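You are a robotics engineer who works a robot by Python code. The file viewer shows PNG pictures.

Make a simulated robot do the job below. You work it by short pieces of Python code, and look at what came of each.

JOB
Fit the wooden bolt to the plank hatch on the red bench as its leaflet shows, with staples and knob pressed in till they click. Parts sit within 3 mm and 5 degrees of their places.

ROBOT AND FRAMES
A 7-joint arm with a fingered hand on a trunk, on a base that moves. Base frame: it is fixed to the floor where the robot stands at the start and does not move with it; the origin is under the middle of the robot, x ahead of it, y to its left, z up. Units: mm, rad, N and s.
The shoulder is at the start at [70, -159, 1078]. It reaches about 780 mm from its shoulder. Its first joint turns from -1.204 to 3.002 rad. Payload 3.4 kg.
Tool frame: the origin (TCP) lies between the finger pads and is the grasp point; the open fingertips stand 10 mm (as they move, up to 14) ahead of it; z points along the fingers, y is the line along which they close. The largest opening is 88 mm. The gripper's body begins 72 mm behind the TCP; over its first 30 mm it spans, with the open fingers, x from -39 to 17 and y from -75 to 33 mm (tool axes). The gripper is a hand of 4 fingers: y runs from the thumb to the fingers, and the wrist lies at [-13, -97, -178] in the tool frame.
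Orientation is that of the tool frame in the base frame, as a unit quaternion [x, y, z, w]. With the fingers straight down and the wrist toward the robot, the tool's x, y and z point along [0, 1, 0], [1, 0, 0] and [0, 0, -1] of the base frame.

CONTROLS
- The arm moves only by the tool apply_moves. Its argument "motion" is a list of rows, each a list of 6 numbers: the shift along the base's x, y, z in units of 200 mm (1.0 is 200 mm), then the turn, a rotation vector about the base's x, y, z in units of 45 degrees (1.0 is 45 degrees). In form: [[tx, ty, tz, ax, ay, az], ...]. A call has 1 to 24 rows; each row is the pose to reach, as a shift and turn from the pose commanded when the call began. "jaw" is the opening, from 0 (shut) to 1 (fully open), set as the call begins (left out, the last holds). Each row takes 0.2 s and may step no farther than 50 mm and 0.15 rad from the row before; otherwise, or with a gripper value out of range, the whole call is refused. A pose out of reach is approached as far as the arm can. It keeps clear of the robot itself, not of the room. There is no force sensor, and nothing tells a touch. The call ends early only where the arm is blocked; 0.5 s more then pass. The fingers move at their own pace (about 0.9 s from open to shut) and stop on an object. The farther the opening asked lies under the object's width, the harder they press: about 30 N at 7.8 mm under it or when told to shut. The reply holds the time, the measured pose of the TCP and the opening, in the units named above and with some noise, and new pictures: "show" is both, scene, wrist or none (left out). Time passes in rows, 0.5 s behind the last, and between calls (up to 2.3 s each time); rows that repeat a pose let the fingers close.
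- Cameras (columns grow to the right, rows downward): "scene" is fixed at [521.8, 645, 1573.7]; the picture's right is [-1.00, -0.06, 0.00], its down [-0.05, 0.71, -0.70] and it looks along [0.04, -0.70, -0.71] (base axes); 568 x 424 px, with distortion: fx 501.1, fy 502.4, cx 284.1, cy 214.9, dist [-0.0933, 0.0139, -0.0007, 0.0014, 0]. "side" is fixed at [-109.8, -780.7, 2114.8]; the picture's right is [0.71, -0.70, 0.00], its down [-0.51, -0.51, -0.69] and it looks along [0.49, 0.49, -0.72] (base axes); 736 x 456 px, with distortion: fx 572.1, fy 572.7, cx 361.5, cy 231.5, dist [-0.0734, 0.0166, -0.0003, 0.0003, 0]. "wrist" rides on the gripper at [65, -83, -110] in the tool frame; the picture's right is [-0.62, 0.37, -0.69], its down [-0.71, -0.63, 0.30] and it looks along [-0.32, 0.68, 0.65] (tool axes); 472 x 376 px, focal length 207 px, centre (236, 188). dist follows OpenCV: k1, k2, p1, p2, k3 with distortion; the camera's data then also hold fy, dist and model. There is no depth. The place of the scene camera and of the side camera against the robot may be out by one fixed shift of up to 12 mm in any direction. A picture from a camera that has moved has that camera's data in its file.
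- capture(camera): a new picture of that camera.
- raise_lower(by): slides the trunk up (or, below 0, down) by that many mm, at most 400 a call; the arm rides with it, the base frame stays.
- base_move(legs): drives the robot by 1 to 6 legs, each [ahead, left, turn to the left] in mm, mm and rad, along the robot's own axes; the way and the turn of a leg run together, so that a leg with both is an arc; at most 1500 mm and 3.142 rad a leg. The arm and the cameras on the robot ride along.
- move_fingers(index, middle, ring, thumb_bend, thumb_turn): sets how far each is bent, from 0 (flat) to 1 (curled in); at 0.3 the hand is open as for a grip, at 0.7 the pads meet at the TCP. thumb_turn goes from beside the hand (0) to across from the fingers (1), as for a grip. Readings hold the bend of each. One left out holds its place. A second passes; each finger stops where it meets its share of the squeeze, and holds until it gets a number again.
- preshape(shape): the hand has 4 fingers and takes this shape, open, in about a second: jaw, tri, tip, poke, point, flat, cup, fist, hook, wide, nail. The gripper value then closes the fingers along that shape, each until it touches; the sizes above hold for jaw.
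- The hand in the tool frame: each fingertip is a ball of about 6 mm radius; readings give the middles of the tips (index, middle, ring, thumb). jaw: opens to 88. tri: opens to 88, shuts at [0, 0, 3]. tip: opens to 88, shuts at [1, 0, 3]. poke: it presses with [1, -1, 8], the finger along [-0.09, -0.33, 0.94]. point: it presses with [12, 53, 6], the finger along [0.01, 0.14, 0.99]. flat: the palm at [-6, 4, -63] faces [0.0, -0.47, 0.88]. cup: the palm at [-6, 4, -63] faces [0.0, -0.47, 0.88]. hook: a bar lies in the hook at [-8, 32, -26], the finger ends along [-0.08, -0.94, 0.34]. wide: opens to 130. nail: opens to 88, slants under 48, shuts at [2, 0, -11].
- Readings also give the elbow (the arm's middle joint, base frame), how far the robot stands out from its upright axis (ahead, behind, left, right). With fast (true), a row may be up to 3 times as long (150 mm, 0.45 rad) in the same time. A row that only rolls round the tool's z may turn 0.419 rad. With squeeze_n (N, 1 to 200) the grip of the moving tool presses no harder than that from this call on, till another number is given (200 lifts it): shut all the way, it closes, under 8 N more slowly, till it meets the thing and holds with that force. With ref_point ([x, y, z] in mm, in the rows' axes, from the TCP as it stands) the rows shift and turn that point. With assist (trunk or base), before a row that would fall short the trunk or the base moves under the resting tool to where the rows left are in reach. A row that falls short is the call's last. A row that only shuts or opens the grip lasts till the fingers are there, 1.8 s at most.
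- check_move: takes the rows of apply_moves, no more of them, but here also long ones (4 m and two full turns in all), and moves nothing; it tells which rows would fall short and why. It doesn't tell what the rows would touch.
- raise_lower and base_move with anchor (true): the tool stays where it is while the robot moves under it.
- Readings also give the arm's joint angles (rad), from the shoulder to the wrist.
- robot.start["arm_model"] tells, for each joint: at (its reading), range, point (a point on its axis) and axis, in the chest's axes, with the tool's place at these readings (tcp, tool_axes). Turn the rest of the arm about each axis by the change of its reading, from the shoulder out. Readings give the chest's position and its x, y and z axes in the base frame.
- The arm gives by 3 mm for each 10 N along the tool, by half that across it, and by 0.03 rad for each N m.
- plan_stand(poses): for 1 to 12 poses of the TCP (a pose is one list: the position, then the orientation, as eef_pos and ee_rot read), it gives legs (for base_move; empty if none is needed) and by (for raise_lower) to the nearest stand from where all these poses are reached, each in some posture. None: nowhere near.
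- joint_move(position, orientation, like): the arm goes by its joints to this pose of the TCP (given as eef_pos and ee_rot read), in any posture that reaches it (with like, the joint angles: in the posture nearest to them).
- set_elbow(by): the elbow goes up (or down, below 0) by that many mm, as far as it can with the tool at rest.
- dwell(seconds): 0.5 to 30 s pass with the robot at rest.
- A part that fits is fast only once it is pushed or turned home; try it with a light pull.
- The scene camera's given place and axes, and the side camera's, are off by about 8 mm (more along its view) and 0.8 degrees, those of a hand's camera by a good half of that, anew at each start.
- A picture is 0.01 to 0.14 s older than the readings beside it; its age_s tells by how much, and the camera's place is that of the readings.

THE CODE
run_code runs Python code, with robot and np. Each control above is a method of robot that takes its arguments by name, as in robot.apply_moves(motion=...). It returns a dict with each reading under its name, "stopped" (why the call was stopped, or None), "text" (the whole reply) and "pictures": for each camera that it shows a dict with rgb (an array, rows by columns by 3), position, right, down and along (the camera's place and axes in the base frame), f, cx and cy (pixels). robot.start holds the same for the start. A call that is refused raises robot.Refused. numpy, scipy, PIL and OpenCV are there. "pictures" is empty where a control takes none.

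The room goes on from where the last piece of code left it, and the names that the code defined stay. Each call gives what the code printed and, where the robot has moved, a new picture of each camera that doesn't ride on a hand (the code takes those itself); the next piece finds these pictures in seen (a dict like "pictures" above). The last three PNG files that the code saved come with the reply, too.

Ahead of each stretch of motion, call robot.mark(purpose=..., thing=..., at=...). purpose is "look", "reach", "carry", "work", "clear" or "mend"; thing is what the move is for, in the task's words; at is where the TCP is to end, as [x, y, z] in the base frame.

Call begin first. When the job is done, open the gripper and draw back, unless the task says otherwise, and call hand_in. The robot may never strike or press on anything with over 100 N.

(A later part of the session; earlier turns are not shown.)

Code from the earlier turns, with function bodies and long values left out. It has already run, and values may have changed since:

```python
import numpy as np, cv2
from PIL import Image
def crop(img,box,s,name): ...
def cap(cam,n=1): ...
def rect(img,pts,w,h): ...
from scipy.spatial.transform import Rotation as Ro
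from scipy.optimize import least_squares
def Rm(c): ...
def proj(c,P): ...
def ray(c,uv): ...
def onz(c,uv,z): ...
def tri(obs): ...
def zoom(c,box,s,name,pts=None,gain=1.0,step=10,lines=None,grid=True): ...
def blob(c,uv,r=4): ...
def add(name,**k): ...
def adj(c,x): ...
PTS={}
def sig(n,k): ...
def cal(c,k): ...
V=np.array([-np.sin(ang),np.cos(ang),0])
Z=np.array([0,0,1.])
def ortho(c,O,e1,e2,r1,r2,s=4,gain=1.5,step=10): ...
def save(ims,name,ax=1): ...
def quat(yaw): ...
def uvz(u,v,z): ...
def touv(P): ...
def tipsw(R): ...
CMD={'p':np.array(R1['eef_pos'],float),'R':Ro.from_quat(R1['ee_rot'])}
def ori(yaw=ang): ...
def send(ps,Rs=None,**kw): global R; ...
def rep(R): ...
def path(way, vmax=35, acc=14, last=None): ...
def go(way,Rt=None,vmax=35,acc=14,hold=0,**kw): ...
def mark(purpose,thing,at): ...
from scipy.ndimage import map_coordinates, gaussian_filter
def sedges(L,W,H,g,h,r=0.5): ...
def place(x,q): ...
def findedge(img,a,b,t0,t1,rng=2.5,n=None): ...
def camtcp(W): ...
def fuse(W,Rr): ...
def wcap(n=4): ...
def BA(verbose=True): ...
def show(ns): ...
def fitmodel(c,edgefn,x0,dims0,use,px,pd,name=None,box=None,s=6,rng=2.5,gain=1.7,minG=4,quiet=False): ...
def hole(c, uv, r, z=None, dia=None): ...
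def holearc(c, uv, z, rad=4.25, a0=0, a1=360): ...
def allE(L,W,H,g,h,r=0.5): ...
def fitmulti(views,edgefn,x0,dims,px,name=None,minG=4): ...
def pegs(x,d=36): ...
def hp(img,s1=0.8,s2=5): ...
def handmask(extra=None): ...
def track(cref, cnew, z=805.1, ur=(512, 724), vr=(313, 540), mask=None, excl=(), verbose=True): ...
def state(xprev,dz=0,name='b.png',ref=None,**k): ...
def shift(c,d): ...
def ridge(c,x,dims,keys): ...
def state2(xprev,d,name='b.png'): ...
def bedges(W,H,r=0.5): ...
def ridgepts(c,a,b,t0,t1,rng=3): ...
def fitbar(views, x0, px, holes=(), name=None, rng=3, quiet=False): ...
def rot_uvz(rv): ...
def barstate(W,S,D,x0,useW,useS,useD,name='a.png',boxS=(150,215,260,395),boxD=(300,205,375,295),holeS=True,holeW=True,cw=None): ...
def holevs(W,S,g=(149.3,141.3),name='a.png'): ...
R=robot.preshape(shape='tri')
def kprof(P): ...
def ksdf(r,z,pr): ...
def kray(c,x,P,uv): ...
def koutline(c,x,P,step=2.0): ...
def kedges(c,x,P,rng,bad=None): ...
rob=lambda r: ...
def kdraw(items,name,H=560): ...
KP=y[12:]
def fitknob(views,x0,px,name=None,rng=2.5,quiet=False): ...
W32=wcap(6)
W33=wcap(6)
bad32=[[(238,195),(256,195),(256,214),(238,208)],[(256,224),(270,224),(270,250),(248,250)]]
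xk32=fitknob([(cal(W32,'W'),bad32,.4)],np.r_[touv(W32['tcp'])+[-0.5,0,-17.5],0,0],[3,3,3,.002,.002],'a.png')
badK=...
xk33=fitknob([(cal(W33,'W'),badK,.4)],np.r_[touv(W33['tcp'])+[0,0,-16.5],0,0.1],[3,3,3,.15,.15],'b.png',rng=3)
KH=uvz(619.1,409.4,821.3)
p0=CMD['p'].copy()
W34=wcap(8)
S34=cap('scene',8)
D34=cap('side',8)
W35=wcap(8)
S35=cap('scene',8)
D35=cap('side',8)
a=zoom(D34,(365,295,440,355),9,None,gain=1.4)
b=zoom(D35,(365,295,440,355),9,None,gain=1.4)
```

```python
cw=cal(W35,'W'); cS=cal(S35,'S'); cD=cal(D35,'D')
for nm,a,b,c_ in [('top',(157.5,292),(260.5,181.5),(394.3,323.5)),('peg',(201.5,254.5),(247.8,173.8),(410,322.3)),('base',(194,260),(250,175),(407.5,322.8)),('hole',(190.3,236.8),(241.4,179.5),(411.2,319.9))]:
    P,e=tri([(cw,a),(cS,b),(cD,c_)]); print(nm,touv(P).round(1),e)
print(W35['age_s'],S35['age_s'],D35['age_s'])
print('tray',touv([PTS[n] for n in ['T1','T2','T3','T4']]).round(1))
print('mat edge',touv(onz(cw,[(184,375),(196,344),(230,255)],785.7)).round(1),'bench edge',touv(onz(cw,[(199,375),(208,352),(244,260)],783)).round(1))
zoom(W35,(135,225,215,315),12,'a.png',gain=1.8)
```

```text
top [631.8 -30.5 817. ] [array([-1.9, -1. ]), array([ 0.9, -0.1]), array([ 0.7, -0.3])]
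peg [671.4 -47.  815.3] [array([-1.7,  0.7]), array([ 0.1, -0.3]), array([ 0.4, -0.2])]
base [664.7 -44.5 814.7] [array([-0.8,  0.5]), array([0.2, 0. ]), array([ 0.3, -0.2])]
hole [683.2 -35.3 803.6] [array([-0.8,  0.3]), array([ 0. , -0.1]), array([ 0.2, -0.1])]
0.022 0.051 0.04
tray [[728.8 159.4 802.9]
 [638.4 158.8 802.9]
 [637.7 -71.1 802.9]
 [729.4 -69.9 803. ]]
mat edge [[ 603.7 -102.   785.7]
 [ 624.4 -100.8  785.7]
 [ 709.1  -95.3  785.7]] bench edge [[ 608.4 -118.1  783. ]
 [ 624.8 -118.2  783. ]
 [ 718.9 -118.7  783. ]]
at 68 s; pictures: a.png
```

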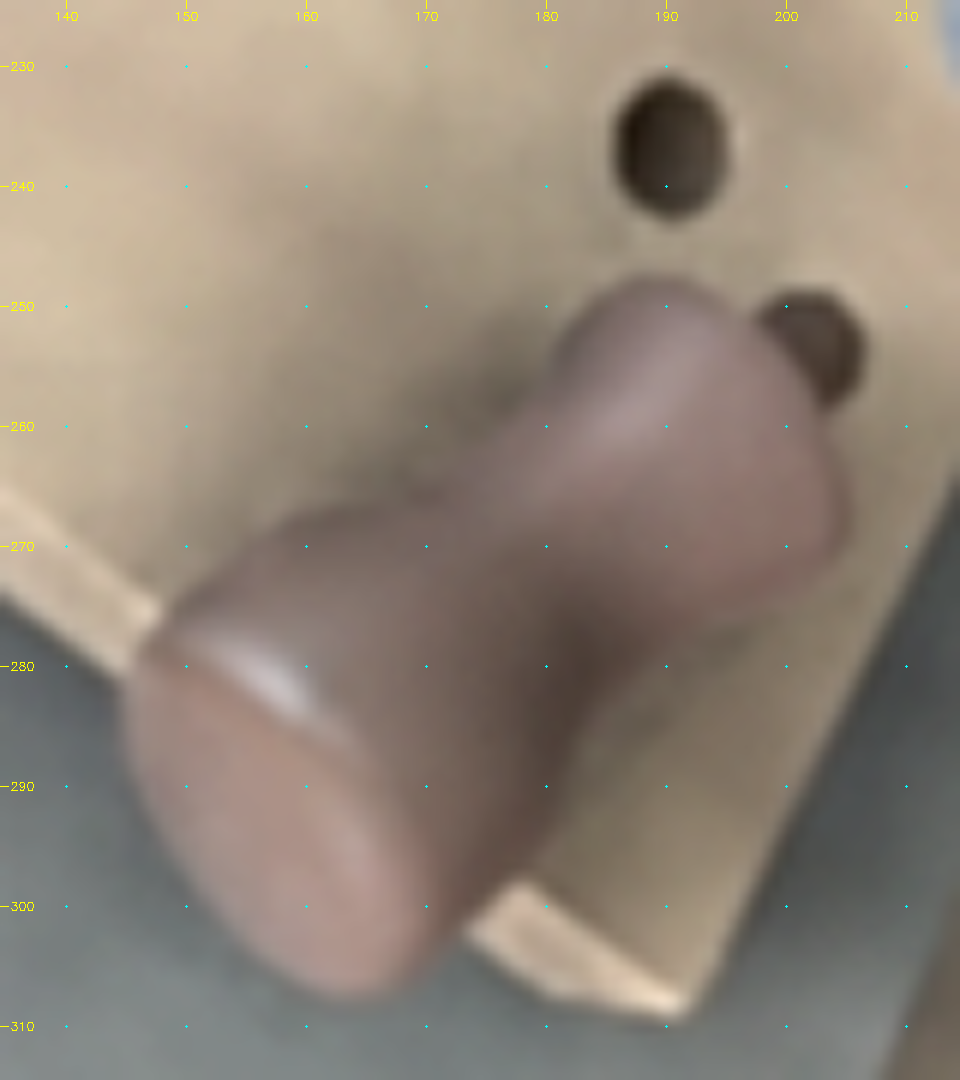

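```python
from scipy.special import erf
ax=np.array([631.8,-30.5,815.5])-np.array([664.7,-44.5,815]); ax/=np.linalg.norm(ax)
rv=np.cross([0,0,1],ax); rv=rv/np.linalg.norm(rv)*np.arccos(ax[2])
xk35=fitknob([(cw,[[(196,246),(210,246),(210,261),(200,261)]],.4),(cS,[[(244,170),(250,170),(248,176),(244,176)],[(253,170),(266,170),(266,178),(253,176)]],.3),(cD,[[(408,317),(414,317),(414,326),(408,326)]],.3)],np.r_[665.5,-44.8,815,rv[:2]],[3,3,3,.15,.15],'a.png',rng=3)
print('axis',Ro.from_rotvec([*xk35[3:],0]).apply([0,0,1]))
def width(c,p,n):
    s=np.arange(-4,4.01,.25); img=c['rgb'].astype(float); t=np.array([-n[1],n[0]])
    pr=np.mean([np.stack([map_coordinates(img[...,ch],(p+o*t+s[:,None]*n)[:,::-1].T,order=1) for ch in range(3)],1) for o in (-1,0,1)],0)
    d=pr[-4:].mean(0)-pr[:4].mean(0); y=pr@d/np.linalg.norm(d)
    so=least_squares(lambda q:q[0]+q[1]*erf((s-q[2])/(q[3]*1.414))-y,[y.mean(),np.linalg.norm(d)/2,0,1]); return round(abs(so.x[3]),2),round(so.x[1])
pts,ns,_=koutline(cw,xk35,KP,7)
print([(tuple(p.round().astype(int).tolist()),width(cw,p,n)) for p,n in zip(pts,ns)])
print('tray edge',width(cw,np.array([205,283.]),np.array([.9,.43])),width(cw,np.array([130,270.5]),np.array([-.58,.81])),'hole',width(cw,np.array([195.2,236.8]),np.array([1.,0])))
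c32=cal(W32,'W'); pts,ns,_=koutline(c32,xk32,KP,14); print([width(c32,p,n) for p,n in zip(pts,ns)])
```

```text
knob base [665.89 -45.76 813.23] tilt deg [-32.62 -81.07] +- [0.11 0.18 0.37] [0.39 0.79] peg tip [674.23 -49.11 812.82] [(64, 0.32), (29, 0.39), (25, 0.58)]
axis [-0.92677358  0.37284469  0.04558027]
[((188, 247), (np.float64(0.5), 14)), ((181, 252), (np.float64(0.44), 11)), ((177, 259), (np.float64(1.06), 11)), ((171, 264), (np.float64(2.07), 5)), ((164, 266), (np.float64(1.31), 9)), ((157, 269), (np.float64(0.87), 11)), ((150, 274), (np.float64(0.43), 11)), ((145, 281), (np.float64(8.19), 97897)), ((145, 288), (np.float64(1.0), 17)), ((149, 295), (np.float64(1.33), 20)), ((154, 302), (np.float64(1.01), 16)), ((161, 306), (np.float64(0.75), 17)), ((168, 305), (np.float64(1.81), 18)), ((175, 300), (np.float64(0.7), 41)), ((181, 293), (np.float64(1.16), 13)), ((183, 286), (np.float64(0.88), 12)), ((189, 280), (np.float64(1.7), 10)), ((196, 276), (np.float64(2.56), 5)), ((203, 272), (np.float64(0.47), 4)), ((205, 265), (np.float64(0.53), 5)), ((203, 258), (np.float64(0.77), 21)), ((197, 251), (np.float64(1.01), 7)), ((190, 247), (np.float64(0.41), 12))]
tray edge (np.float64(0.62), 26) (np.float64(0.81), 42) hole (np.float64(0.78), 45)
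[(np.float64(0.45), 4), (np.float64(0.54), 4), (np.float64(0.44), 10), (np.float64(0.68), 16), (np.float64(0.77), 29), (np.float64(0.5), 28), (np.float64(0.83), 8), (np.float64(0.54), 14), (np.float64(0.9), 95), (np.float64(0.57), 12), (np.float64(0.68), 34)]
at 68 s; pictures: a.png
```

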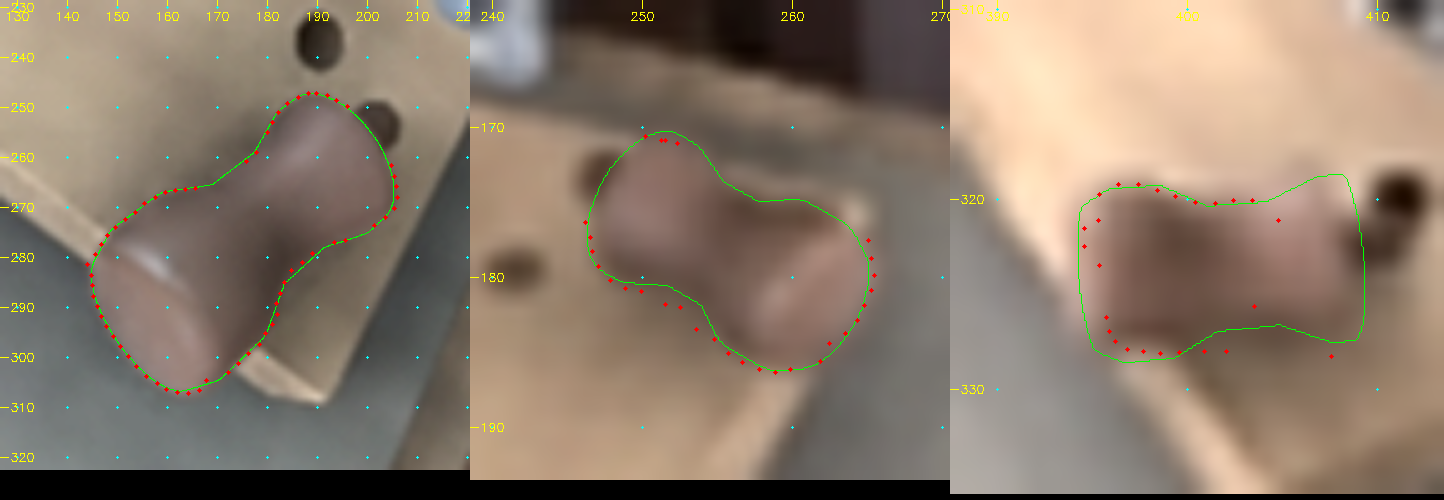

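```python
AM=robot.start['arm_model']; q0=np.array(AM['at']); QR=np.array(AM['range']); APt=np.array(AM['point']); AAx=np.array(AM['axis']); AAx/=np.linalg.norm(AAx,axis=1)[:,None]
Rch=np.array(R['chest axes']).T; pch=np.array(R['chest position'])
def FK(q):
    Rr=np.eye(3); t=np.zeros(3); pts=[]
    for i in range(7):
        pts.append(Rr@APt[i]+t); Ri=Ro.from_rotvec(AAx[i]*(q[i]-q0[i])).as_matrix(); t=Rr@(APt[i]-Ri@APt[i])+t; Rr=Rr@Ri
    return pch+Rch@(Rr@np.array(AM['tcp'])+t), Rch@Rr@np.array(AM['tool_axes']).T, pch+np.array(pts)@Rch.T
qn=np.array(R['joint angles']); print(qn,FK(qn)[0],R['eef_pos'])
def IK(p,Rt,seed,w=0.0):
    def f(q):
        a,b,_=FK(q); return np.r_[(a-p),200*Ro.from_matrix(b@Rt.T).as_rotvec(),w*(q-seed)]
    so=least_squares(f,np.clip(seed,QR[:,0]+.03,QR[:,1]-.03),bounds=(QR[:,0]+.02,QR[:,1]-.02)); return so.x,np.linalg.norm(so.fun[:6])
a=uvz(-0.9274,0.3731,0); a/=np.linalg.norm(a); Kc=uvz(665.9,-45.8,815)+a*15
def grip(a,tilt,side):
    # hand leaning toward the knob's head by tilt; side=+1: camera side up
    t=np.radians(tilt); z=-a*np.sin(t)-Z*np.cos(t); y=np.cross(Z,a)*side; return np.array([np.cross(y,z),y,z]).T
rng_=np.random.default_rng(0)
for side in (1,-1):
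  for tilt in (0,30,45,60):
    Rt=grip(a,tilt,side); q,e=IK(Kc,Rt,qn,1.0); best=[]
    for k in range(12):
        q2,e2=IK(Kc,Rt,rng_.uniform(QR[:,0],QR[:,1]),0.05)
        if e2<1: best.append((round(float(np.min(np.minimum(q2-QR[:,0],QR[:,1]-q2))),2),q2.round(2).tolist(),touv(FK(q2)[2][3]).round().tolist()))
    print(side,tilt,'near',q.round(2),round(e,1),'elbow',touv(FK(q)[2][3]).round(),'| best',sorted(best)[-1:] )
```

```text
[ 2.005  1.052  0.803  1.447  1.56   0.613 -2.693] [ 649.04088392 -219.15825564  854.61974864] [649.5, -221.0, 853.2]
1 0 near [ 1.83  0.48  0.6   1.01  1.78  1.47 -0.82] 0.0 elbow [ 414.   22. 1120.] | best [(0.67, [1.9, 0.36, 0.32, 1.01, -1.1, -1.34, 2.28], [421.0, 49.0, 1137.0])]
1 30 near [ 1.83  0.75  0.8   1.53  1.1   1.45 -0.12] 0.0 elbow [ 377.  -39. 1114.] | best [(0.67, [1.94, 0.66, 0.6, 1.53, 1.22, 1.34, -0.07], [386.0, -20.0, 1138.0])]
1 45 near [1.66 0.85 0.97 1.66 0.73 1.57 0.12] 0.0 elbow [ 364.  -58. 1079.] | best [(0.52, [2.08, 0.12, -0.02, 1.66, 1.4, 0.88, 0.51], [417.0, 104.0, 1187.0])]
1 60 near [1.49 0.88 1.07 1.69 0.42 1.67 0.32] 0.0 elbow [ 358.  -62. 1048.] | best [(0.46, [1.76, 0.72, 0.67, 1.69, 0.65, 1.55, 0.52], [383.0, -33.0, 1097.0])]
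-1 0 near [ 1.89  0.56 -0.04  0.83  0.55 -1.18 -1.99] 0.0 elbow [ 394.  -13. 1123.] | best [(0.79, [1.71, 0.88, 0.87, 0.83, -0.38, -1.16, -1.63], [358.0, -64.0, 1084.0])]
-1 30 near [ 2.24  0.78 -0.01  1.48  0.76 -0.5  -2.74] 0.0 elbow [ 335.  -59. 1178.] | best [(0.95, [1.27, 1.3, 1.62, 1.47, -1.11, -0.63, -1.5], [260.0, -124.0, 1048.0])]
-1 45 near [ 2.19  1.18  0.33  1.64  0.5  -0.16 -2.98] 0.0 elbow [ 271. -117. 1122.] | best [(0.87, [1.24, 1.39, 1.55, 1.64, 1.96, 0.3, 1.56], [235.0, -133.0, 1050.0])]
-1 60 near [ 0.85  1.42  1.85  1.73 -0.01 -0.   -2.98] 0.1 elbow [ 218. -135. 1037.] | best [(0.79, [1.74, 1.39, 0.85, 1.73, -1.52, 0.14, -1.34], [236.0, -134.0, 1070.0])]
at 68 s; pictures: none, as the robot has not moved
```

```python
from scipy.spatial.transform import Slerp
TILT=48
Rg=Ro.from_matrix(grip(a,TILT,1)); zt=Rg.as_matrix()[:,2]
def placeR(yaw,beta):
    l=Ro.from_euler('z',np.radians(yaw)).apply(V); b=np.radians(beta); x=l*np.cos(b)-Z*np.sin(b); z=-l*np.sin(b)-Z*np.cos(b); return Ro.from_matrix(np.array([x,np.cross(z,x),z]).T)
def blend(p0,R0,way,R1_,n,f0=0.0,f1=1.0):
    pts=np.array([p0]+list(way))
    for it in range(3):
        if len(pts)<3: break
        new=[pts[0]]
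        for i in range(1,len(pts)-1):
            a_,b,c=pts[i-1],pts[i],pts[i+1]; la,lc=np.linalg.norm(a_-b),np.linalg.norm(c-b); r=min(la*0.3,lc*0.3,40); new+=[b+(a_-b)/la*r,b+(c-b)/lc*r]
        pts=np.array(new+[pts[-1]])
    s=np.r_[0,np.cumsum(np.linalg.norm(np.diff(pts,axis=0),axis=1))]
    v=np.array([min(1,(i+1)/3,(n-i)/4) for i in range(n)]); t=np.cumsum(v)/v.sum()
    ps=[np.array([np.interp(x*s[-1],s,pts[:,j]) for j in range(3)]) for x in t]
    sl=Slerp([0,1],Ro.concatenate([R0,R1_])); Rs=[sl(float(np.clip((x-f0)/(f1-f0),0,1))) for x in t]
    return ps,Rs
def rows_(ps,Rs): return [[float(x) for x in np.r_[(p-CMD['p'])/200,(r*CMD['R'].inv()).as_rotvec()/(np.pi/4)]] for p,r in zip(ps,Rs)]
def follow(ps,Rs,q):
    out=[]
    for p,r in zip(ps,Rs): q,e=IK(p,r.as_matrix(),q,1.0); out.append((q,e))
    return out
pre=Kc-zt*38+Z*4
ps,Rs=blend(CMD['p'],CMD['R'],[uvz(660,-33,885),pre],Rg,19)
print('max step',max((Rs[i]*(Rs[i-1] if i else CMD['R']).inv()).magnitude() for i in range(len(Rs))))
print(robot.check_move(motion=rows_(ps+[Kc],Rs+[Rg]))['text'])
o=follow(ps,Rs,qn); print(o[-1][0].round(2),max(e for q,e in o))
for yaw in (-30,-15,0,15):
    Rp=placeR(yaw,90-TILT); p2,R2_=blend(Kc,Rg,[Kc+Z*70,uvz(619,409,900),uvz(619,409,838)],Rp,24,0.08,0.9)
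    o2=follow(p2,R2_,o[-1][0]); print(yaw,np.degrees((Rp*Rg.inv()).magnitude()).round(),o2[-1][0].round(2),round(max(e for q,e in o2),1),'min|q6|',min(abs(q[5]) for q,e in o2).round(2),touv(FK(o2[-1][0])[2][3]).round(),robot.check_move(motion=rows_([ps[9],pre,Kc]+p2[2::2]+[p2[-1]],[Rs[9],Rg,Rg]+R2_[2::2]+[Rp]))['text'][:200])
Image.fromarray(ortho(cw,uvz(665.9,-45.8,814),-a,np.cross(a,Z),(-45,25),(-25,25),14,gain=1.9,step=5)).save('a.png')
```

```text
max step 0.12522342107643794
every row is in reach
fingertips at the last pose, as now bent (base frame): [[622.0, -213.0, 820.0], [612.0, -212.0, 809.0], [574.0, -178.0, 837.0], [615.0, -213.0, 816.0]]
[1.65 0.96 1.07 1.84 0.65 1.72 0.13] 0.006811411998136653
-30 115.0 [ 1.36 -0.38  1.57  0.71  0.66  1.98 -1.92] 35.5 min|q6| 1.62 [ 404.  268. 1025.] would fall short: row 12, 13, 14, 15 (row 12: joint 2, 6 at its end (1 is at the shoulder); short by 6.0 mm and 0.017 rad; no clear posture reaches the last pose from here; it does with the base 71.0 
-15 124.0 [ 1.33 -0.38  1.57  0.77  0.54  1.91 -2.09] 14.1 min|q6| 1.62 [ 402.  268. 1018.] would fall short: row 13, 14, 15 (row 13: joint 2 at its end (1 is at the shoulder); short by 18.0 mm and 0.07 rad; no clear posture reaches the last pose from here; it does with the base 100.0 mm ahe
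0 133.0 [ 1.63 -0.38  1.08  0.95  1.1   1.65 -2.01] 0.0 min|q6| 1.62 [ 411.  265. 1077.] every row is in reach
fingertips at the last pose, as now bent (base frame): [[703.0, 232.0, 834.0], [705.0, 220.0, 843.0], [708.0, 249.0, 894.0], [706.0, 228.0, 840.0]]
15 143.0 [ 1.72 -0.26  1.05  1.25  1.04  1.5  -2.01] 0.0 min|q6| 1.5 [ 423.  234. 1103.] every row is in reach
fingertips at the last pose, as now bent (base frame): [[702.0, 232.0, 834.0], [706.0, 220.0, 843.0], [703.0, 249.0, 894.0], [706.0, 228.0, 840.0]]
at 68 s; pictures: scene, side, a.png
```

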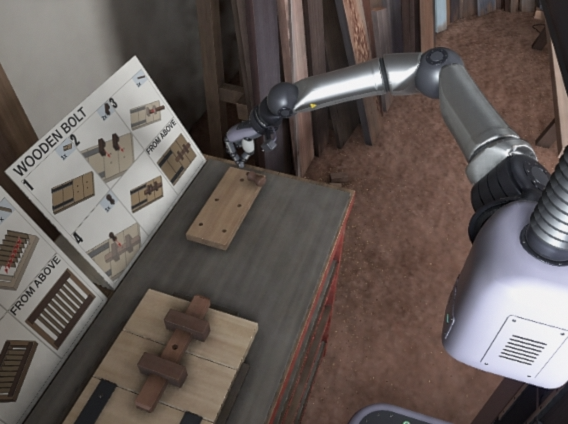

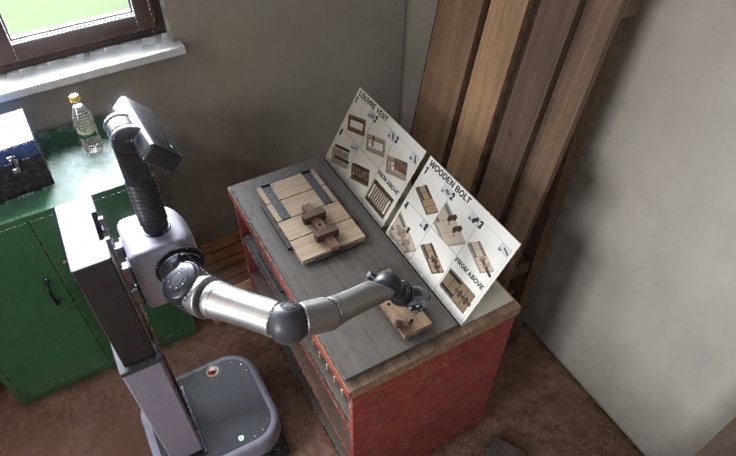

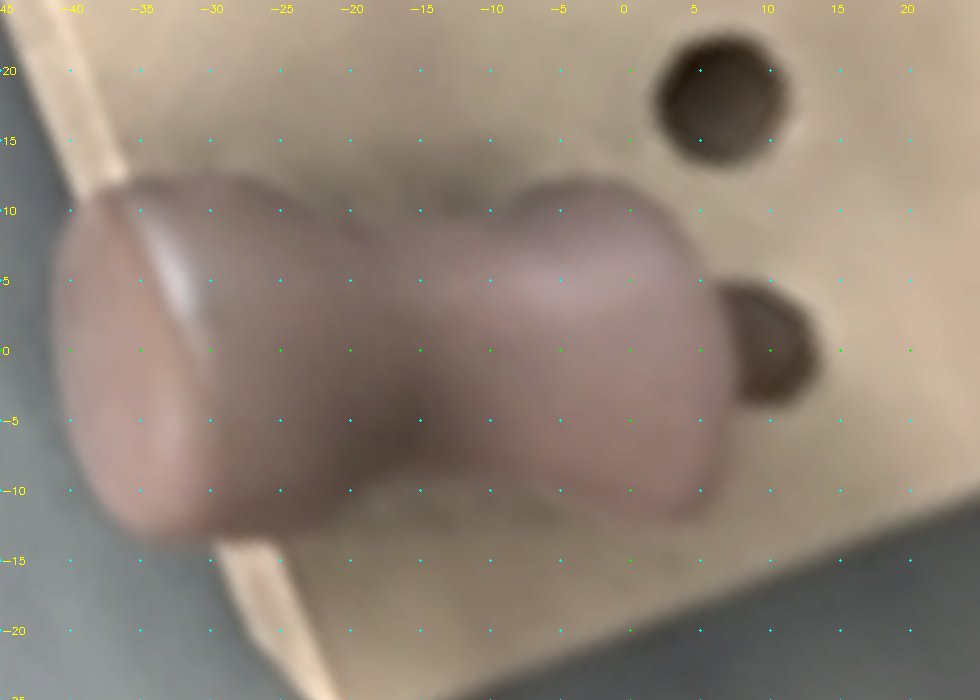

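```python
mark('mend','knob',Kc-zt*2.7)
send(ps,Rs,jaw=0.5)
print(R['text'])
W36=wcap(8); S36=cap('scene',8); D36=cap('side',8)
zoom(W36,(110,140,310,330),5,'a.png',gain=1.6,pts=proj(cal(W36,'W'),[Kc,Kc+a*22,Kc-a*15]))
zoom(S36,(215,135,315,215),10,'b.png',gain=1.7)
zoom(D36,(355,280,440,355),11,'c.png',gain=1.4)
```

```text
t 72.4 stop None cmd [625.8 -29.7 844.4] meas [625.4 -29.5 845.3] rot uvz deg [  31.11  -46.41 -104.7 ] open 42.9 bend [0.5, 0.5, 0.95, 0.51, 1.0] tips [[6.9, 27.7, 4.8], [-8.3, 27.9, 3.7], [-20.6, -6.2, -46.6], [0.8, -28.9, 2.8]]
time_s: 72.4
eef_pos: [594.1, -197.6, 845.3]
ee_rot: [0.865, -0.297, 0.383, 0.132]
opening: 42.9
shape: tri
bend: [0.5, 0.5, 0.95, 0.51, 1.0]
fingertips: [[6.9, 27.7, 4.8], [-8.3, 27.9, 3.7], [-20.6, -6.2, -46.6], [0.8, -28.9, 2.8]]
joint angles: [1.651, 0.951, 1.072, 1.843, 0.653, 1.721, 0.138]
elbow: [313.4, -165.7, 1077.8]
joints allow a turn about the tool's z of: [3.142, -5.236]
trunk travel left (down, up): [-700.0, 140.0]
robot x, y, heading: [167.0, 261.5, -0.274]
stands out: [559.0, 232.0, 262.0, 447.0]
chest position: [166.4, 259.9, 1080.8]
chest axes: [[0.9634, -0.2681, -0.0006], [0.2681, 0.9634, 0.0014], [0.0002, -0.0015, 1.0]]
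at 72 s; pictures: scene, side, a.png, b.png, c.png
```

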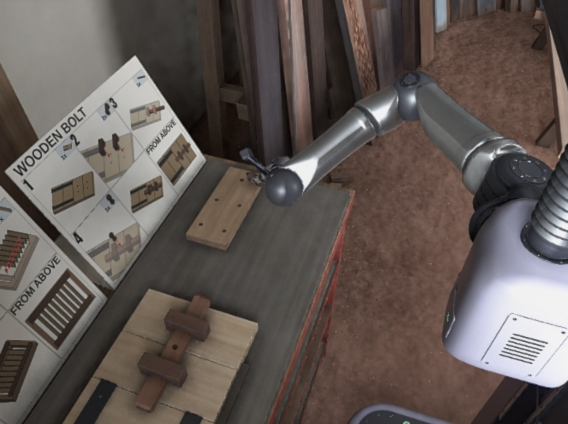

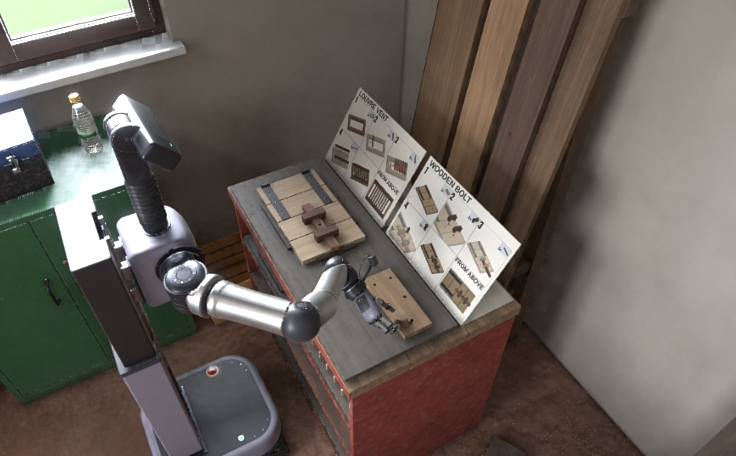

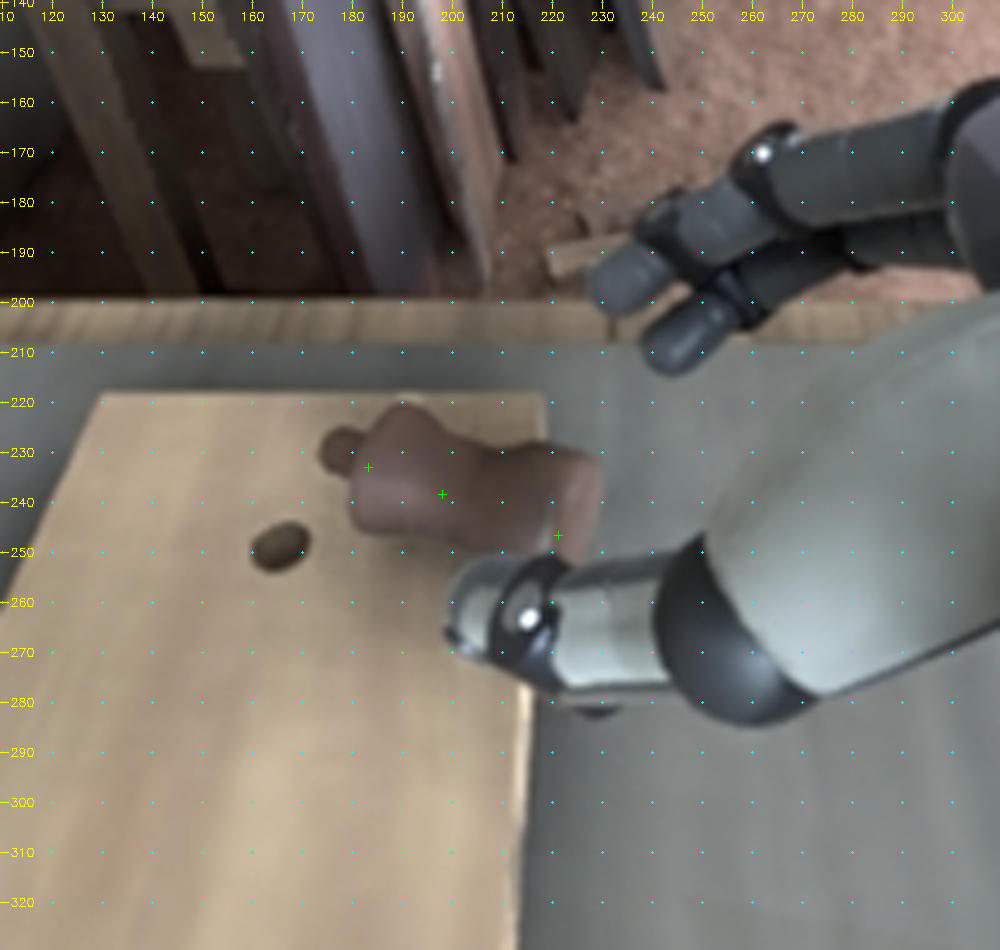

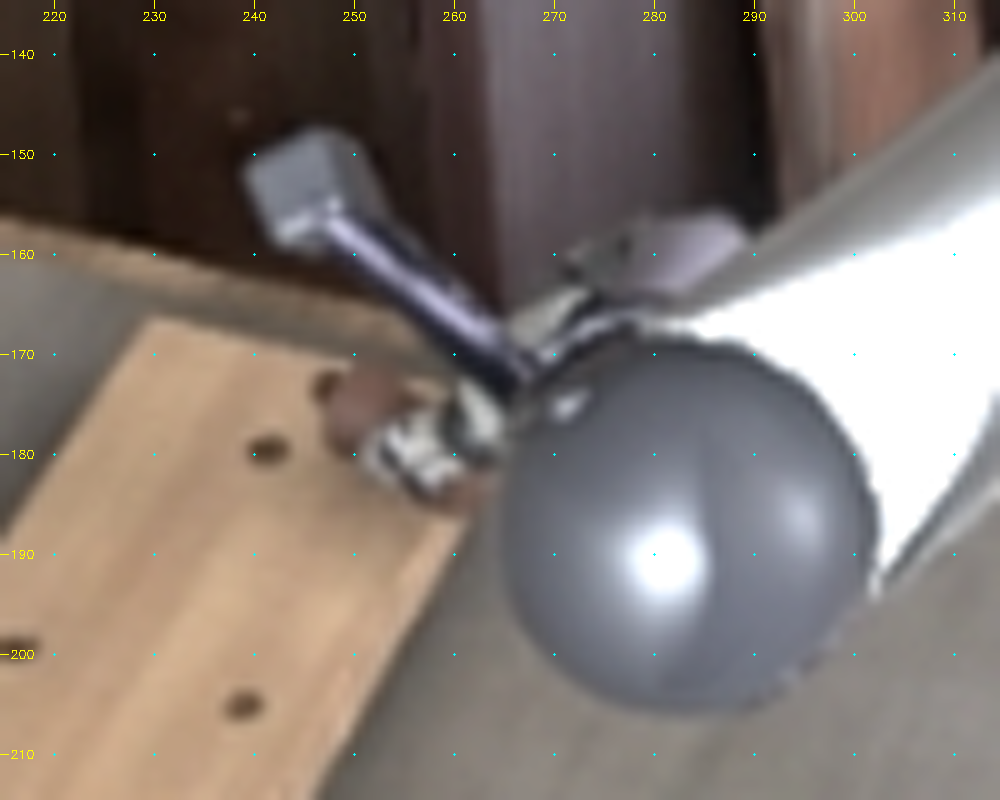

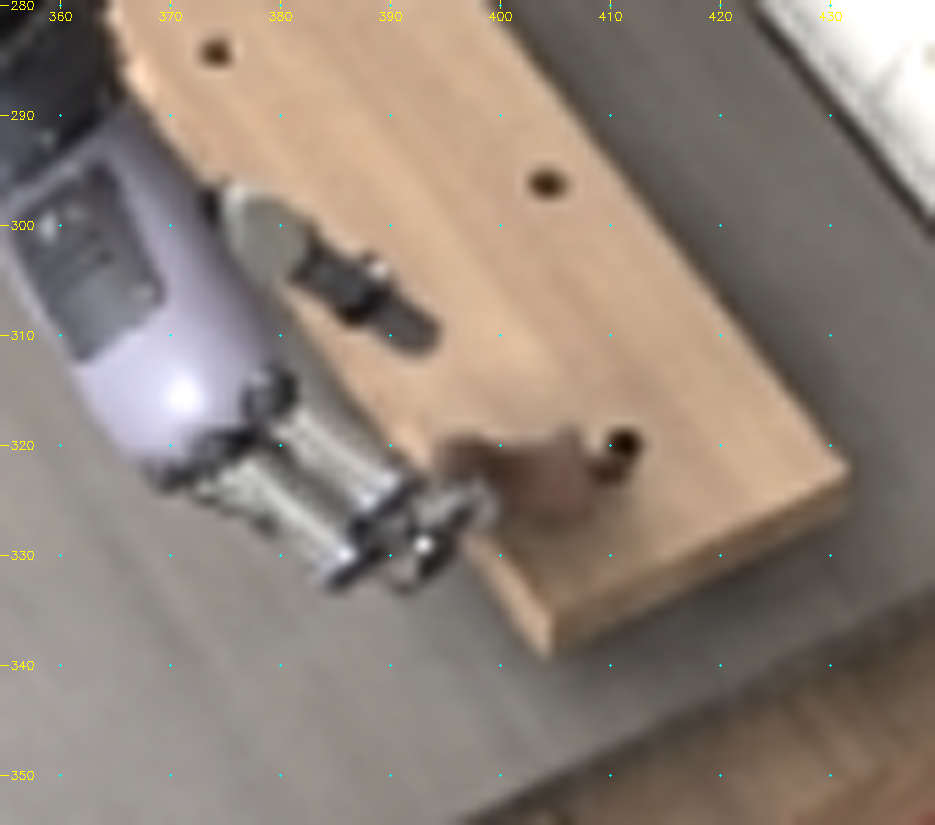

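```python
def kprof(P):
    rb,zb,rn,zn0,zn1,rh,zh0,zh1,rt,H,rp,Lp=P
    return np.array([(0,-Lp),(rp-1.2,-Lp),(rp,-Lp+1.2),(rp,-0.01),(rb,0),(rb,zb),(rn,zn0),(rn,zn1),(rh,zh0),(rh,zh1),(rt,H),(0,H)])
def ksdf(r,z,pr):
    p=np.stack([r,z],-1); d=np.full(r.shape,1e9)
    for a_,b in zip(pr[:-1],pr[1:]):
        e=b-a_; t=np.clip(((p-a_)@e)/(e@e+1e-9),0,1); d=np.minimum(d,np.linalg.norm(p-a_-t[...,None]*e,axis=-1))
    ins=(z>pr[0,1])&(z<pr[-1,1])&(r<np.interp(z,pr[1:-1,1],pr[1:-1,0])); return np.where(ins,-d,d)
def kray(c,x,P,uv):
    Rk=Ro.from_rotvec([x[3],x[4],0]).as_matrix(); o=(touv(c['position'])-x[:3])@Rk; d=touv(ray(c,uv))@Rk
    t0=d@(np.array([0,0,14.])-o); t=t0[:,None]+np.arange(-28,28,0.2); Q=o+d[:,None,:]*t[...,None]
    return ksdf(np.hypot(Q[...,0],Q[...,1]),Q[...,2],kprof(P)).min(1)*c['f']/t0
KP=np.r_[KP[:10],4.4,11.5]
c36=cal(W36,'W'); c35=cal(W35,'W')
h35=hole(c35,(190.3,236.8),6,803.1); h36=hole(c36,(165.6,249),6,803.1)
print('tri hole',touv(tri([(c35,h35),(c36,h36)])[0]))
for c_,pts_ in ((c35,[(191.7,308.3)]),(c36,[(218.3,218.3),(129.7,218)])): print(touv(onz(c_,pts_,803.1)).round(1))
HK=np.array([683.3,-35.6])
c35a=shift(c35,np.r_[HK-touv(onz(c35,h35,803.1))[0,:2],0]); c36a=shift(c36,np.r_[HK-touv(onz(c36,h36,803.1))[0,:2],0])
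vk=[(c35a,None,.4),(c36a,[[(197,248),(226,248),(226,275),(197,275)]],.4)]
xk36=fitknob(vk,xk35,[3,3,3,.15,.15],None,rng=3)
Es=[kedges(c_,xk36,KP,1.5,b) for c_,b,s in vk]
so=least_squares(lambda y:np.concatenate([rob(kray(c_,y[:5],np.r_[KP[:10],y[5:]],E)/.4) for (c_,b,s),E in zip(vk,Es)]),np.r_[xk36,KP[10:]],diff_step=None,x_scale=[1,1,1,.05,.05,1,1]); print(so.x.round(2)); KP[10:]=so.x[5:]
xk36=fitknob(vk,so.x[:5],[3,3,3,.15,.15],'a.png',rng=2)
ak=Ro.from_rotvec([*xk36[3:],0]).apply([0,0,1]); print('axis',ak,'waist',xk36[:3]+15.2*ak)
print('tcp',touv(W36['tcp']),'cam shift',touv(c36a['position']-c36['position']),touv(c35a['position']-c35['position']))
```

```text
hole uv [684.23 -36.24] dia 9.95 rms 0.07
  hole uv [682.   -37.29] dia 10.11 rms 0.16
tri hole [678.98285522 -32.08219274 812.45224168]
[[639.7 -70.4 803.1]]
[[636.5 -71.8 803.1]
 [726.9 -72.8 803.1]]
knob base [664.39 -44.35 815.14] tilt deg [-32.52 -81.92] +- [0.09 0.15 0.25] [0.27 0.42] peg tip [672.75 -47.67 814.84] [(76, 0.29), (54, 0.27)]
[ 6.6436e+02 -4.4240e+01  8.1537e+02 -5.7000e-01 -1.4300e+00  4.1500e+00
  1.1590e+01]
knob base [664.39 -44.23 815.39] tilt deg [-32.44 -82.45] +- [0.09 0.15 0.26] [0.26 0.45] peg tip [672.77 -47.53 815.17] [(75, 0.3), (54, 0.28)]
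axis [-0.93027862  0.36603752  0.02445871] waist [650.25470394 -38.66798539 815.76314456]
tcp [624.89318065 -29.65905609 846.02518509] cam shift [1.30491105 1.69075626 0.        ] [-0.93091882  0.63754284  0.        ]
at 72 s; pictures: a.png
```

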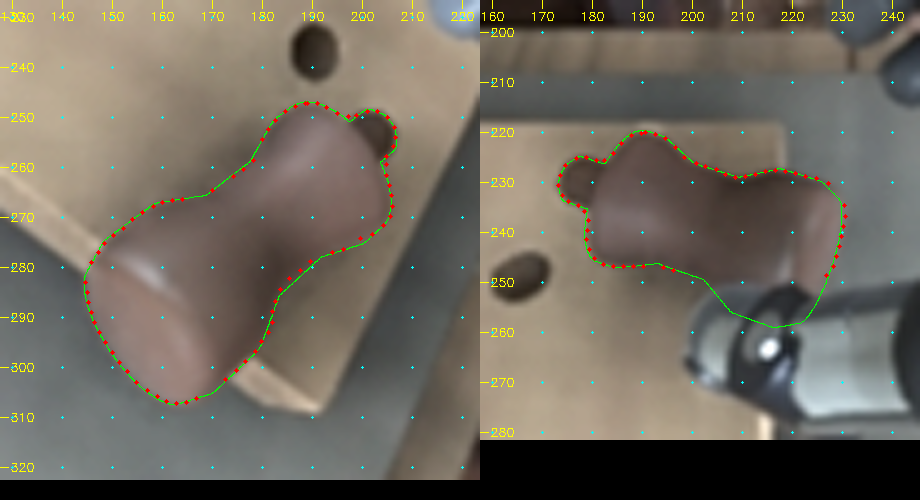

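```python
waist=xk36[:3]+15.2*ak
d=waist-3.0*touv(zt)+[0,0,0.6]-(touv(W36['tcp'])+touv(c36a['position']-c36['position'])); print(d)
p0=CMD['p'].copy()
send([p0+uvz(*d)*f for f in (0.15,0.4,0.65,0.85,0.96,1.0)],jaw=0.42)
W37=wcap(8); c37=cal(W37,'W')
zoom(W37,(160,160,300,290),7,'a.png',gain=1.6)
h37=hole(c37,proj(c37,uvz(*HK,803.1))[0],7,803.1)
```

```text
[ 21.98828414  -9.8675816  -27.65464871]
t 73.8 stop None cmd [647.8 -39.5 816.8] meas [645.9 -38.9 818.6] rot uvz deg [  31.08  -46.36 -104.45] open 37.1 bend [0.53, 0.54, 0.95, 0.52, 1.0] tips [[6.9, 25.0, 3.6], [-7.0, 24.5, 3.5], [-20.8, -5.5, -46.8], [1.1, -25.6, 1.7]]
  hole uv [681.68 -36.72] dia 10.06 rms 0.11
at 74 s; pictures: scene, side, a.png
```

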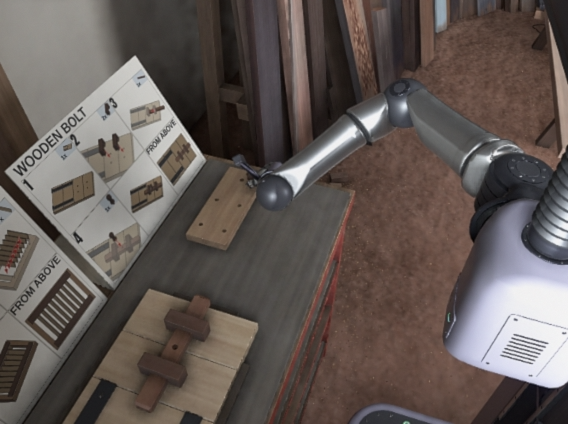

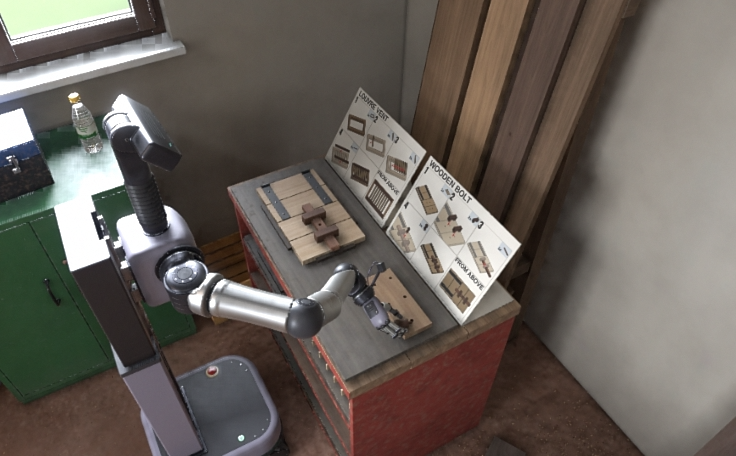

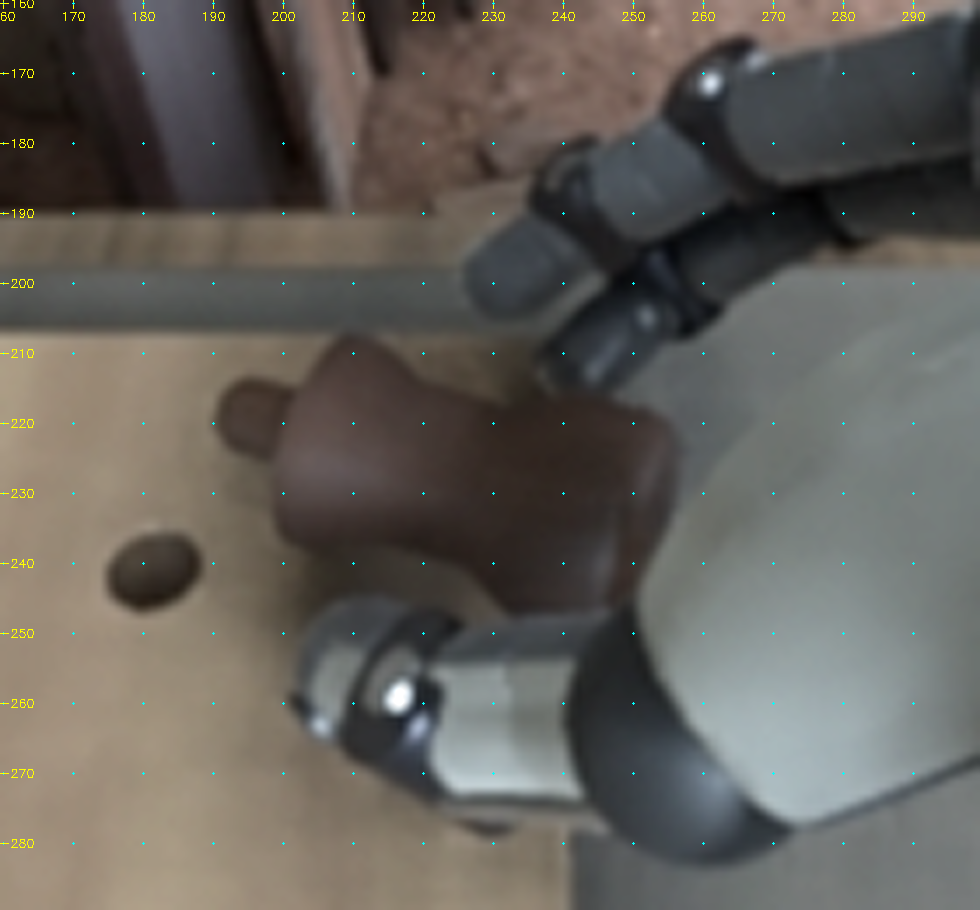

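```python
bad37=[[(235,205),(252,205),(252,218),(235,218)],[(230,244),(250,243),(255,228),(262,228),(262,262),(230,262)]]
xk37=fitknob([(c37,bad37,.4)],np.r_[xk36[:3]-[1.6,1.1,0],xk36[3:]],[3,3,3,.02,.02],'a.png',rng=2)
Rk=Ro.from_rotvec([*xk37[3:],0]); ak=Rk.apply([0,0,1])
T=touv(W37['tcp']+np.array(R['fingertips'])@W37['Rt'].T)-xk37[:3]
side=np.cross([0,0,1],ak); side/=np.linalg.norm(side); up=np.cross(ak,side)
print('tips along axis, sideways, up:\n',np.c_[T@ak,T@side,T@up].round(1))
print('tips in picture',proj(c37,W37['tcp']+np.array(R['fingertips'])@W37['Rt'].T).round(1))
```

```text
knob base [662.81 -45.58 815.2 ] tilt deg [-31.47 -82.83] +- [0.11 0.37 0.47] [0.45 0.67] peg tip [671.22 -48.78 814.98] [(52, 0.28)]
tips along axis, sideways, up:
 [[ 12.2  25.2   5.7]
 [ 21.4  24.5  -4.7]
 [ 67.8  -6.5  17.6]
 [ 16.4 -25.5   2.4]]
tips in picture [[232.  198.5]
 [242.3 210.4]
 [298.8 241.7]
 [210.3 255.6]]
at 74 s; pictures: a.png
```

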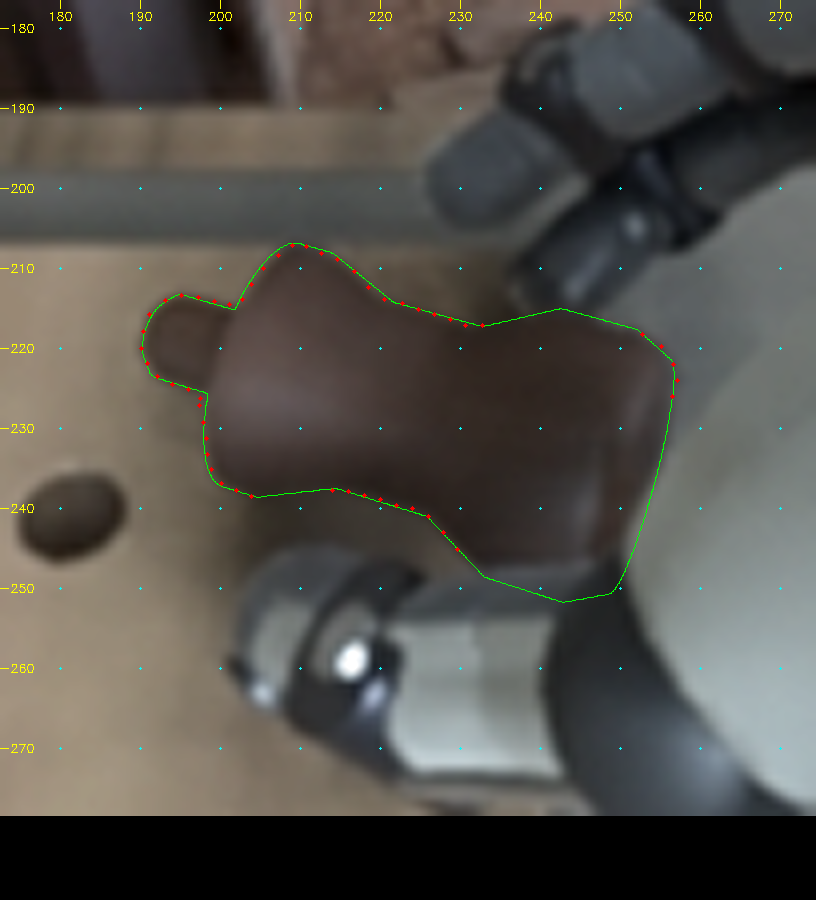

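```python
p0=CMD['p'].copy()
p1=p0-a*2.0-Z*0.7
send([p1])
send([p1],jaw=0.0,squeeze_n=6)
W38=wcap(8); c38=cal(W38,'W')
zoom(W38,(160,160,300,290),7,'a.png',gain=1.8)
```

```text
t 74.6 stop None cmd [649.6 -40.3 816.1] meas [645.4 -38.7 818.8] rot uvz deg [  30.91  -46.27 -104.76] open 37.1 bend [0.53, 0.54, 0.95, 0.52, 1.0] tips [[6.9, 25.0, 3.6], [-7.4, 23.3, 2.5], [-20.8, -5.5, -46.8], [1.1, -25.6, 1.7]]
t 76.2 stop None cmd [649.6 -40.3 816.1] meas [645.7 -40.3 818.6] rot uvz deg [  30.64  -46.42 -104.77] open 19.8 bend [0.65, 0.55, 0.97, 0.61, 1.0] tips [[8.1, 9.9, 3.6], [-8.1, 22.5, 3.4], [-21.0, -6.3, -48.9], [-0.7, -14.0, 2.0]]
at 76 s; pictures: scene, side, a.png
```

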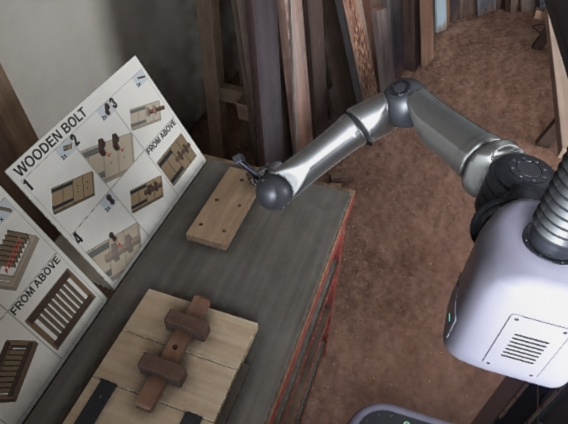

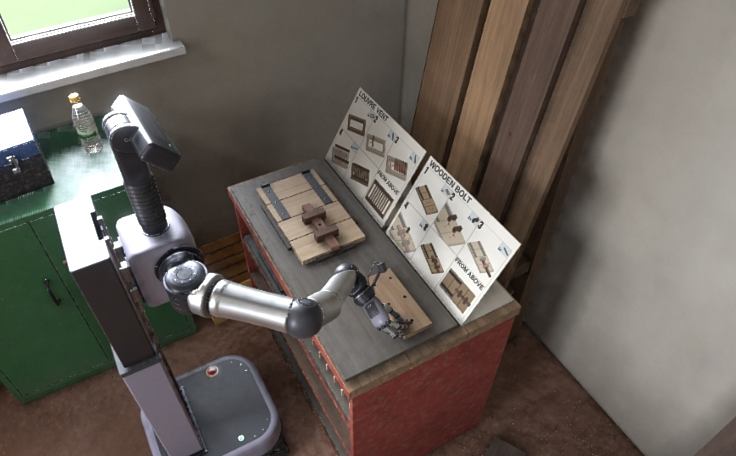

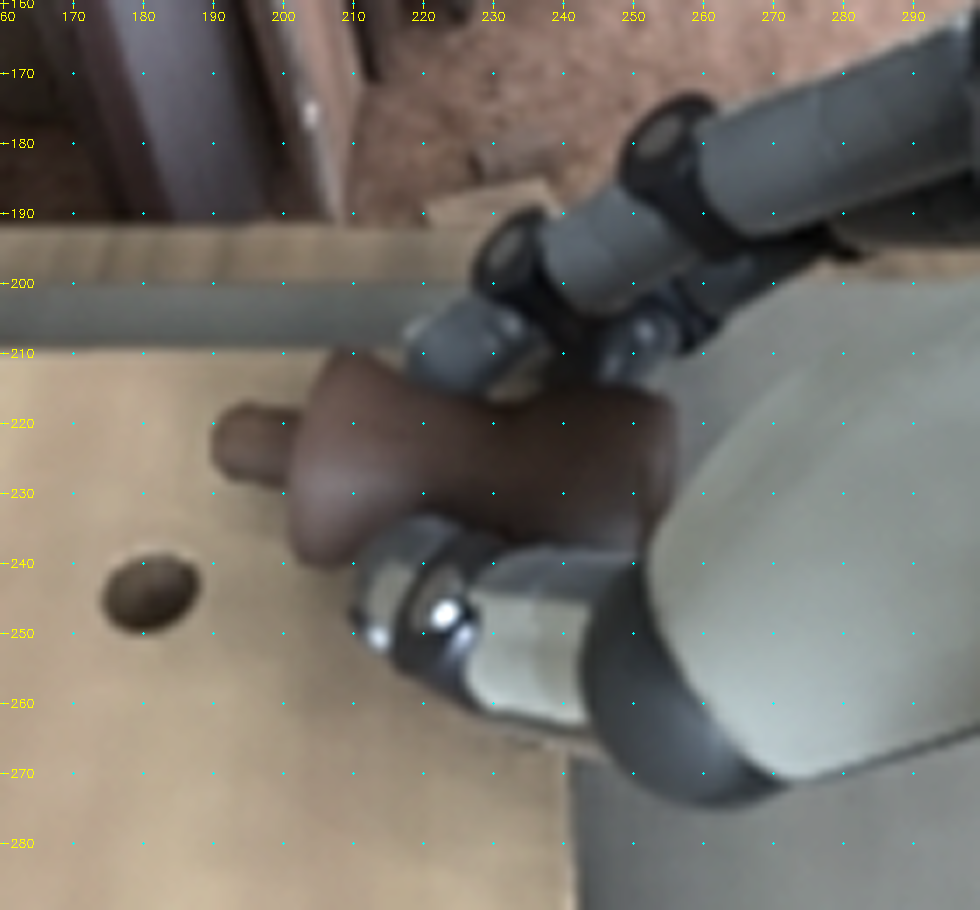

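```python
def tipsrel(W,x):
    ak=Ro.from_rotvec([*x[3:5],0]).apply([0,0,1]); T=touv(W['tcp']+np.array(R['fingertips'])@W['Rt'].T)-x[:3]
    yv=touv(W['Rt'][:,1]); side=yv-ak*(yv@ak); side/=np.linalg.norm(side); up=np.cross(ak,side)
    M=np.c_[T@ak,T@side,T@up][[0,1,3]]; print('axis',ak.round(3),'in tool',(W['Rt'].T@uvz(*ak)).round(3),'base in tool',(W['Rt'].T@(uvz(*x[:3])-W['tcp'])).round(1)); print(' tips along/side/up/radius',np.c_[M,np.hypot(M[:,1],M[:,2])].round(1).tolist())
bad38=[[(216,200),(256,200),(252,218),(216,220)],[(208,236),(218,230),(250,234),(254,226),(262,226),(262,262),(208,262)]]
xk38=fitknob([(c38,bad38,.4)],np.r_[xk37[:3]+[0,2,0],-0.35,-1.53],[3,3,3,.2,.2],'a.png',rng=3)
tipsrel(W38,xk38)
print(touv(W38['tcp']+np.array(R['fingertips'])@W38['Rt'].T).round(1))
```

```text
knob base [662.63 -46.18 814.48] tilt deg [-18.79 -87.01] +- [0.1  0.42 0.54] [0.8  0.94] peg tip [671.43 -48.08 814.33] [(38, 0.27)]
axis [-0.977  0.211  0.017] in tool [-0.651  0.176 -0.738] base in tool [ 9.2 -2.  16.2]
 tips along/side/up/radius [[12.1, 10.0, 7.5, 12.5], [25.0, 20.5, -4.5, 20.9], [14.8, -14.8, 2.0, 14.9]]
[[648.9 -53.4 822.2]
 [633.8 -60.9 810.5]
 [601.  -16.1 836. ]
 [651.4 -28.6 816.7]]
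at 76 s; pictures: a.png
```

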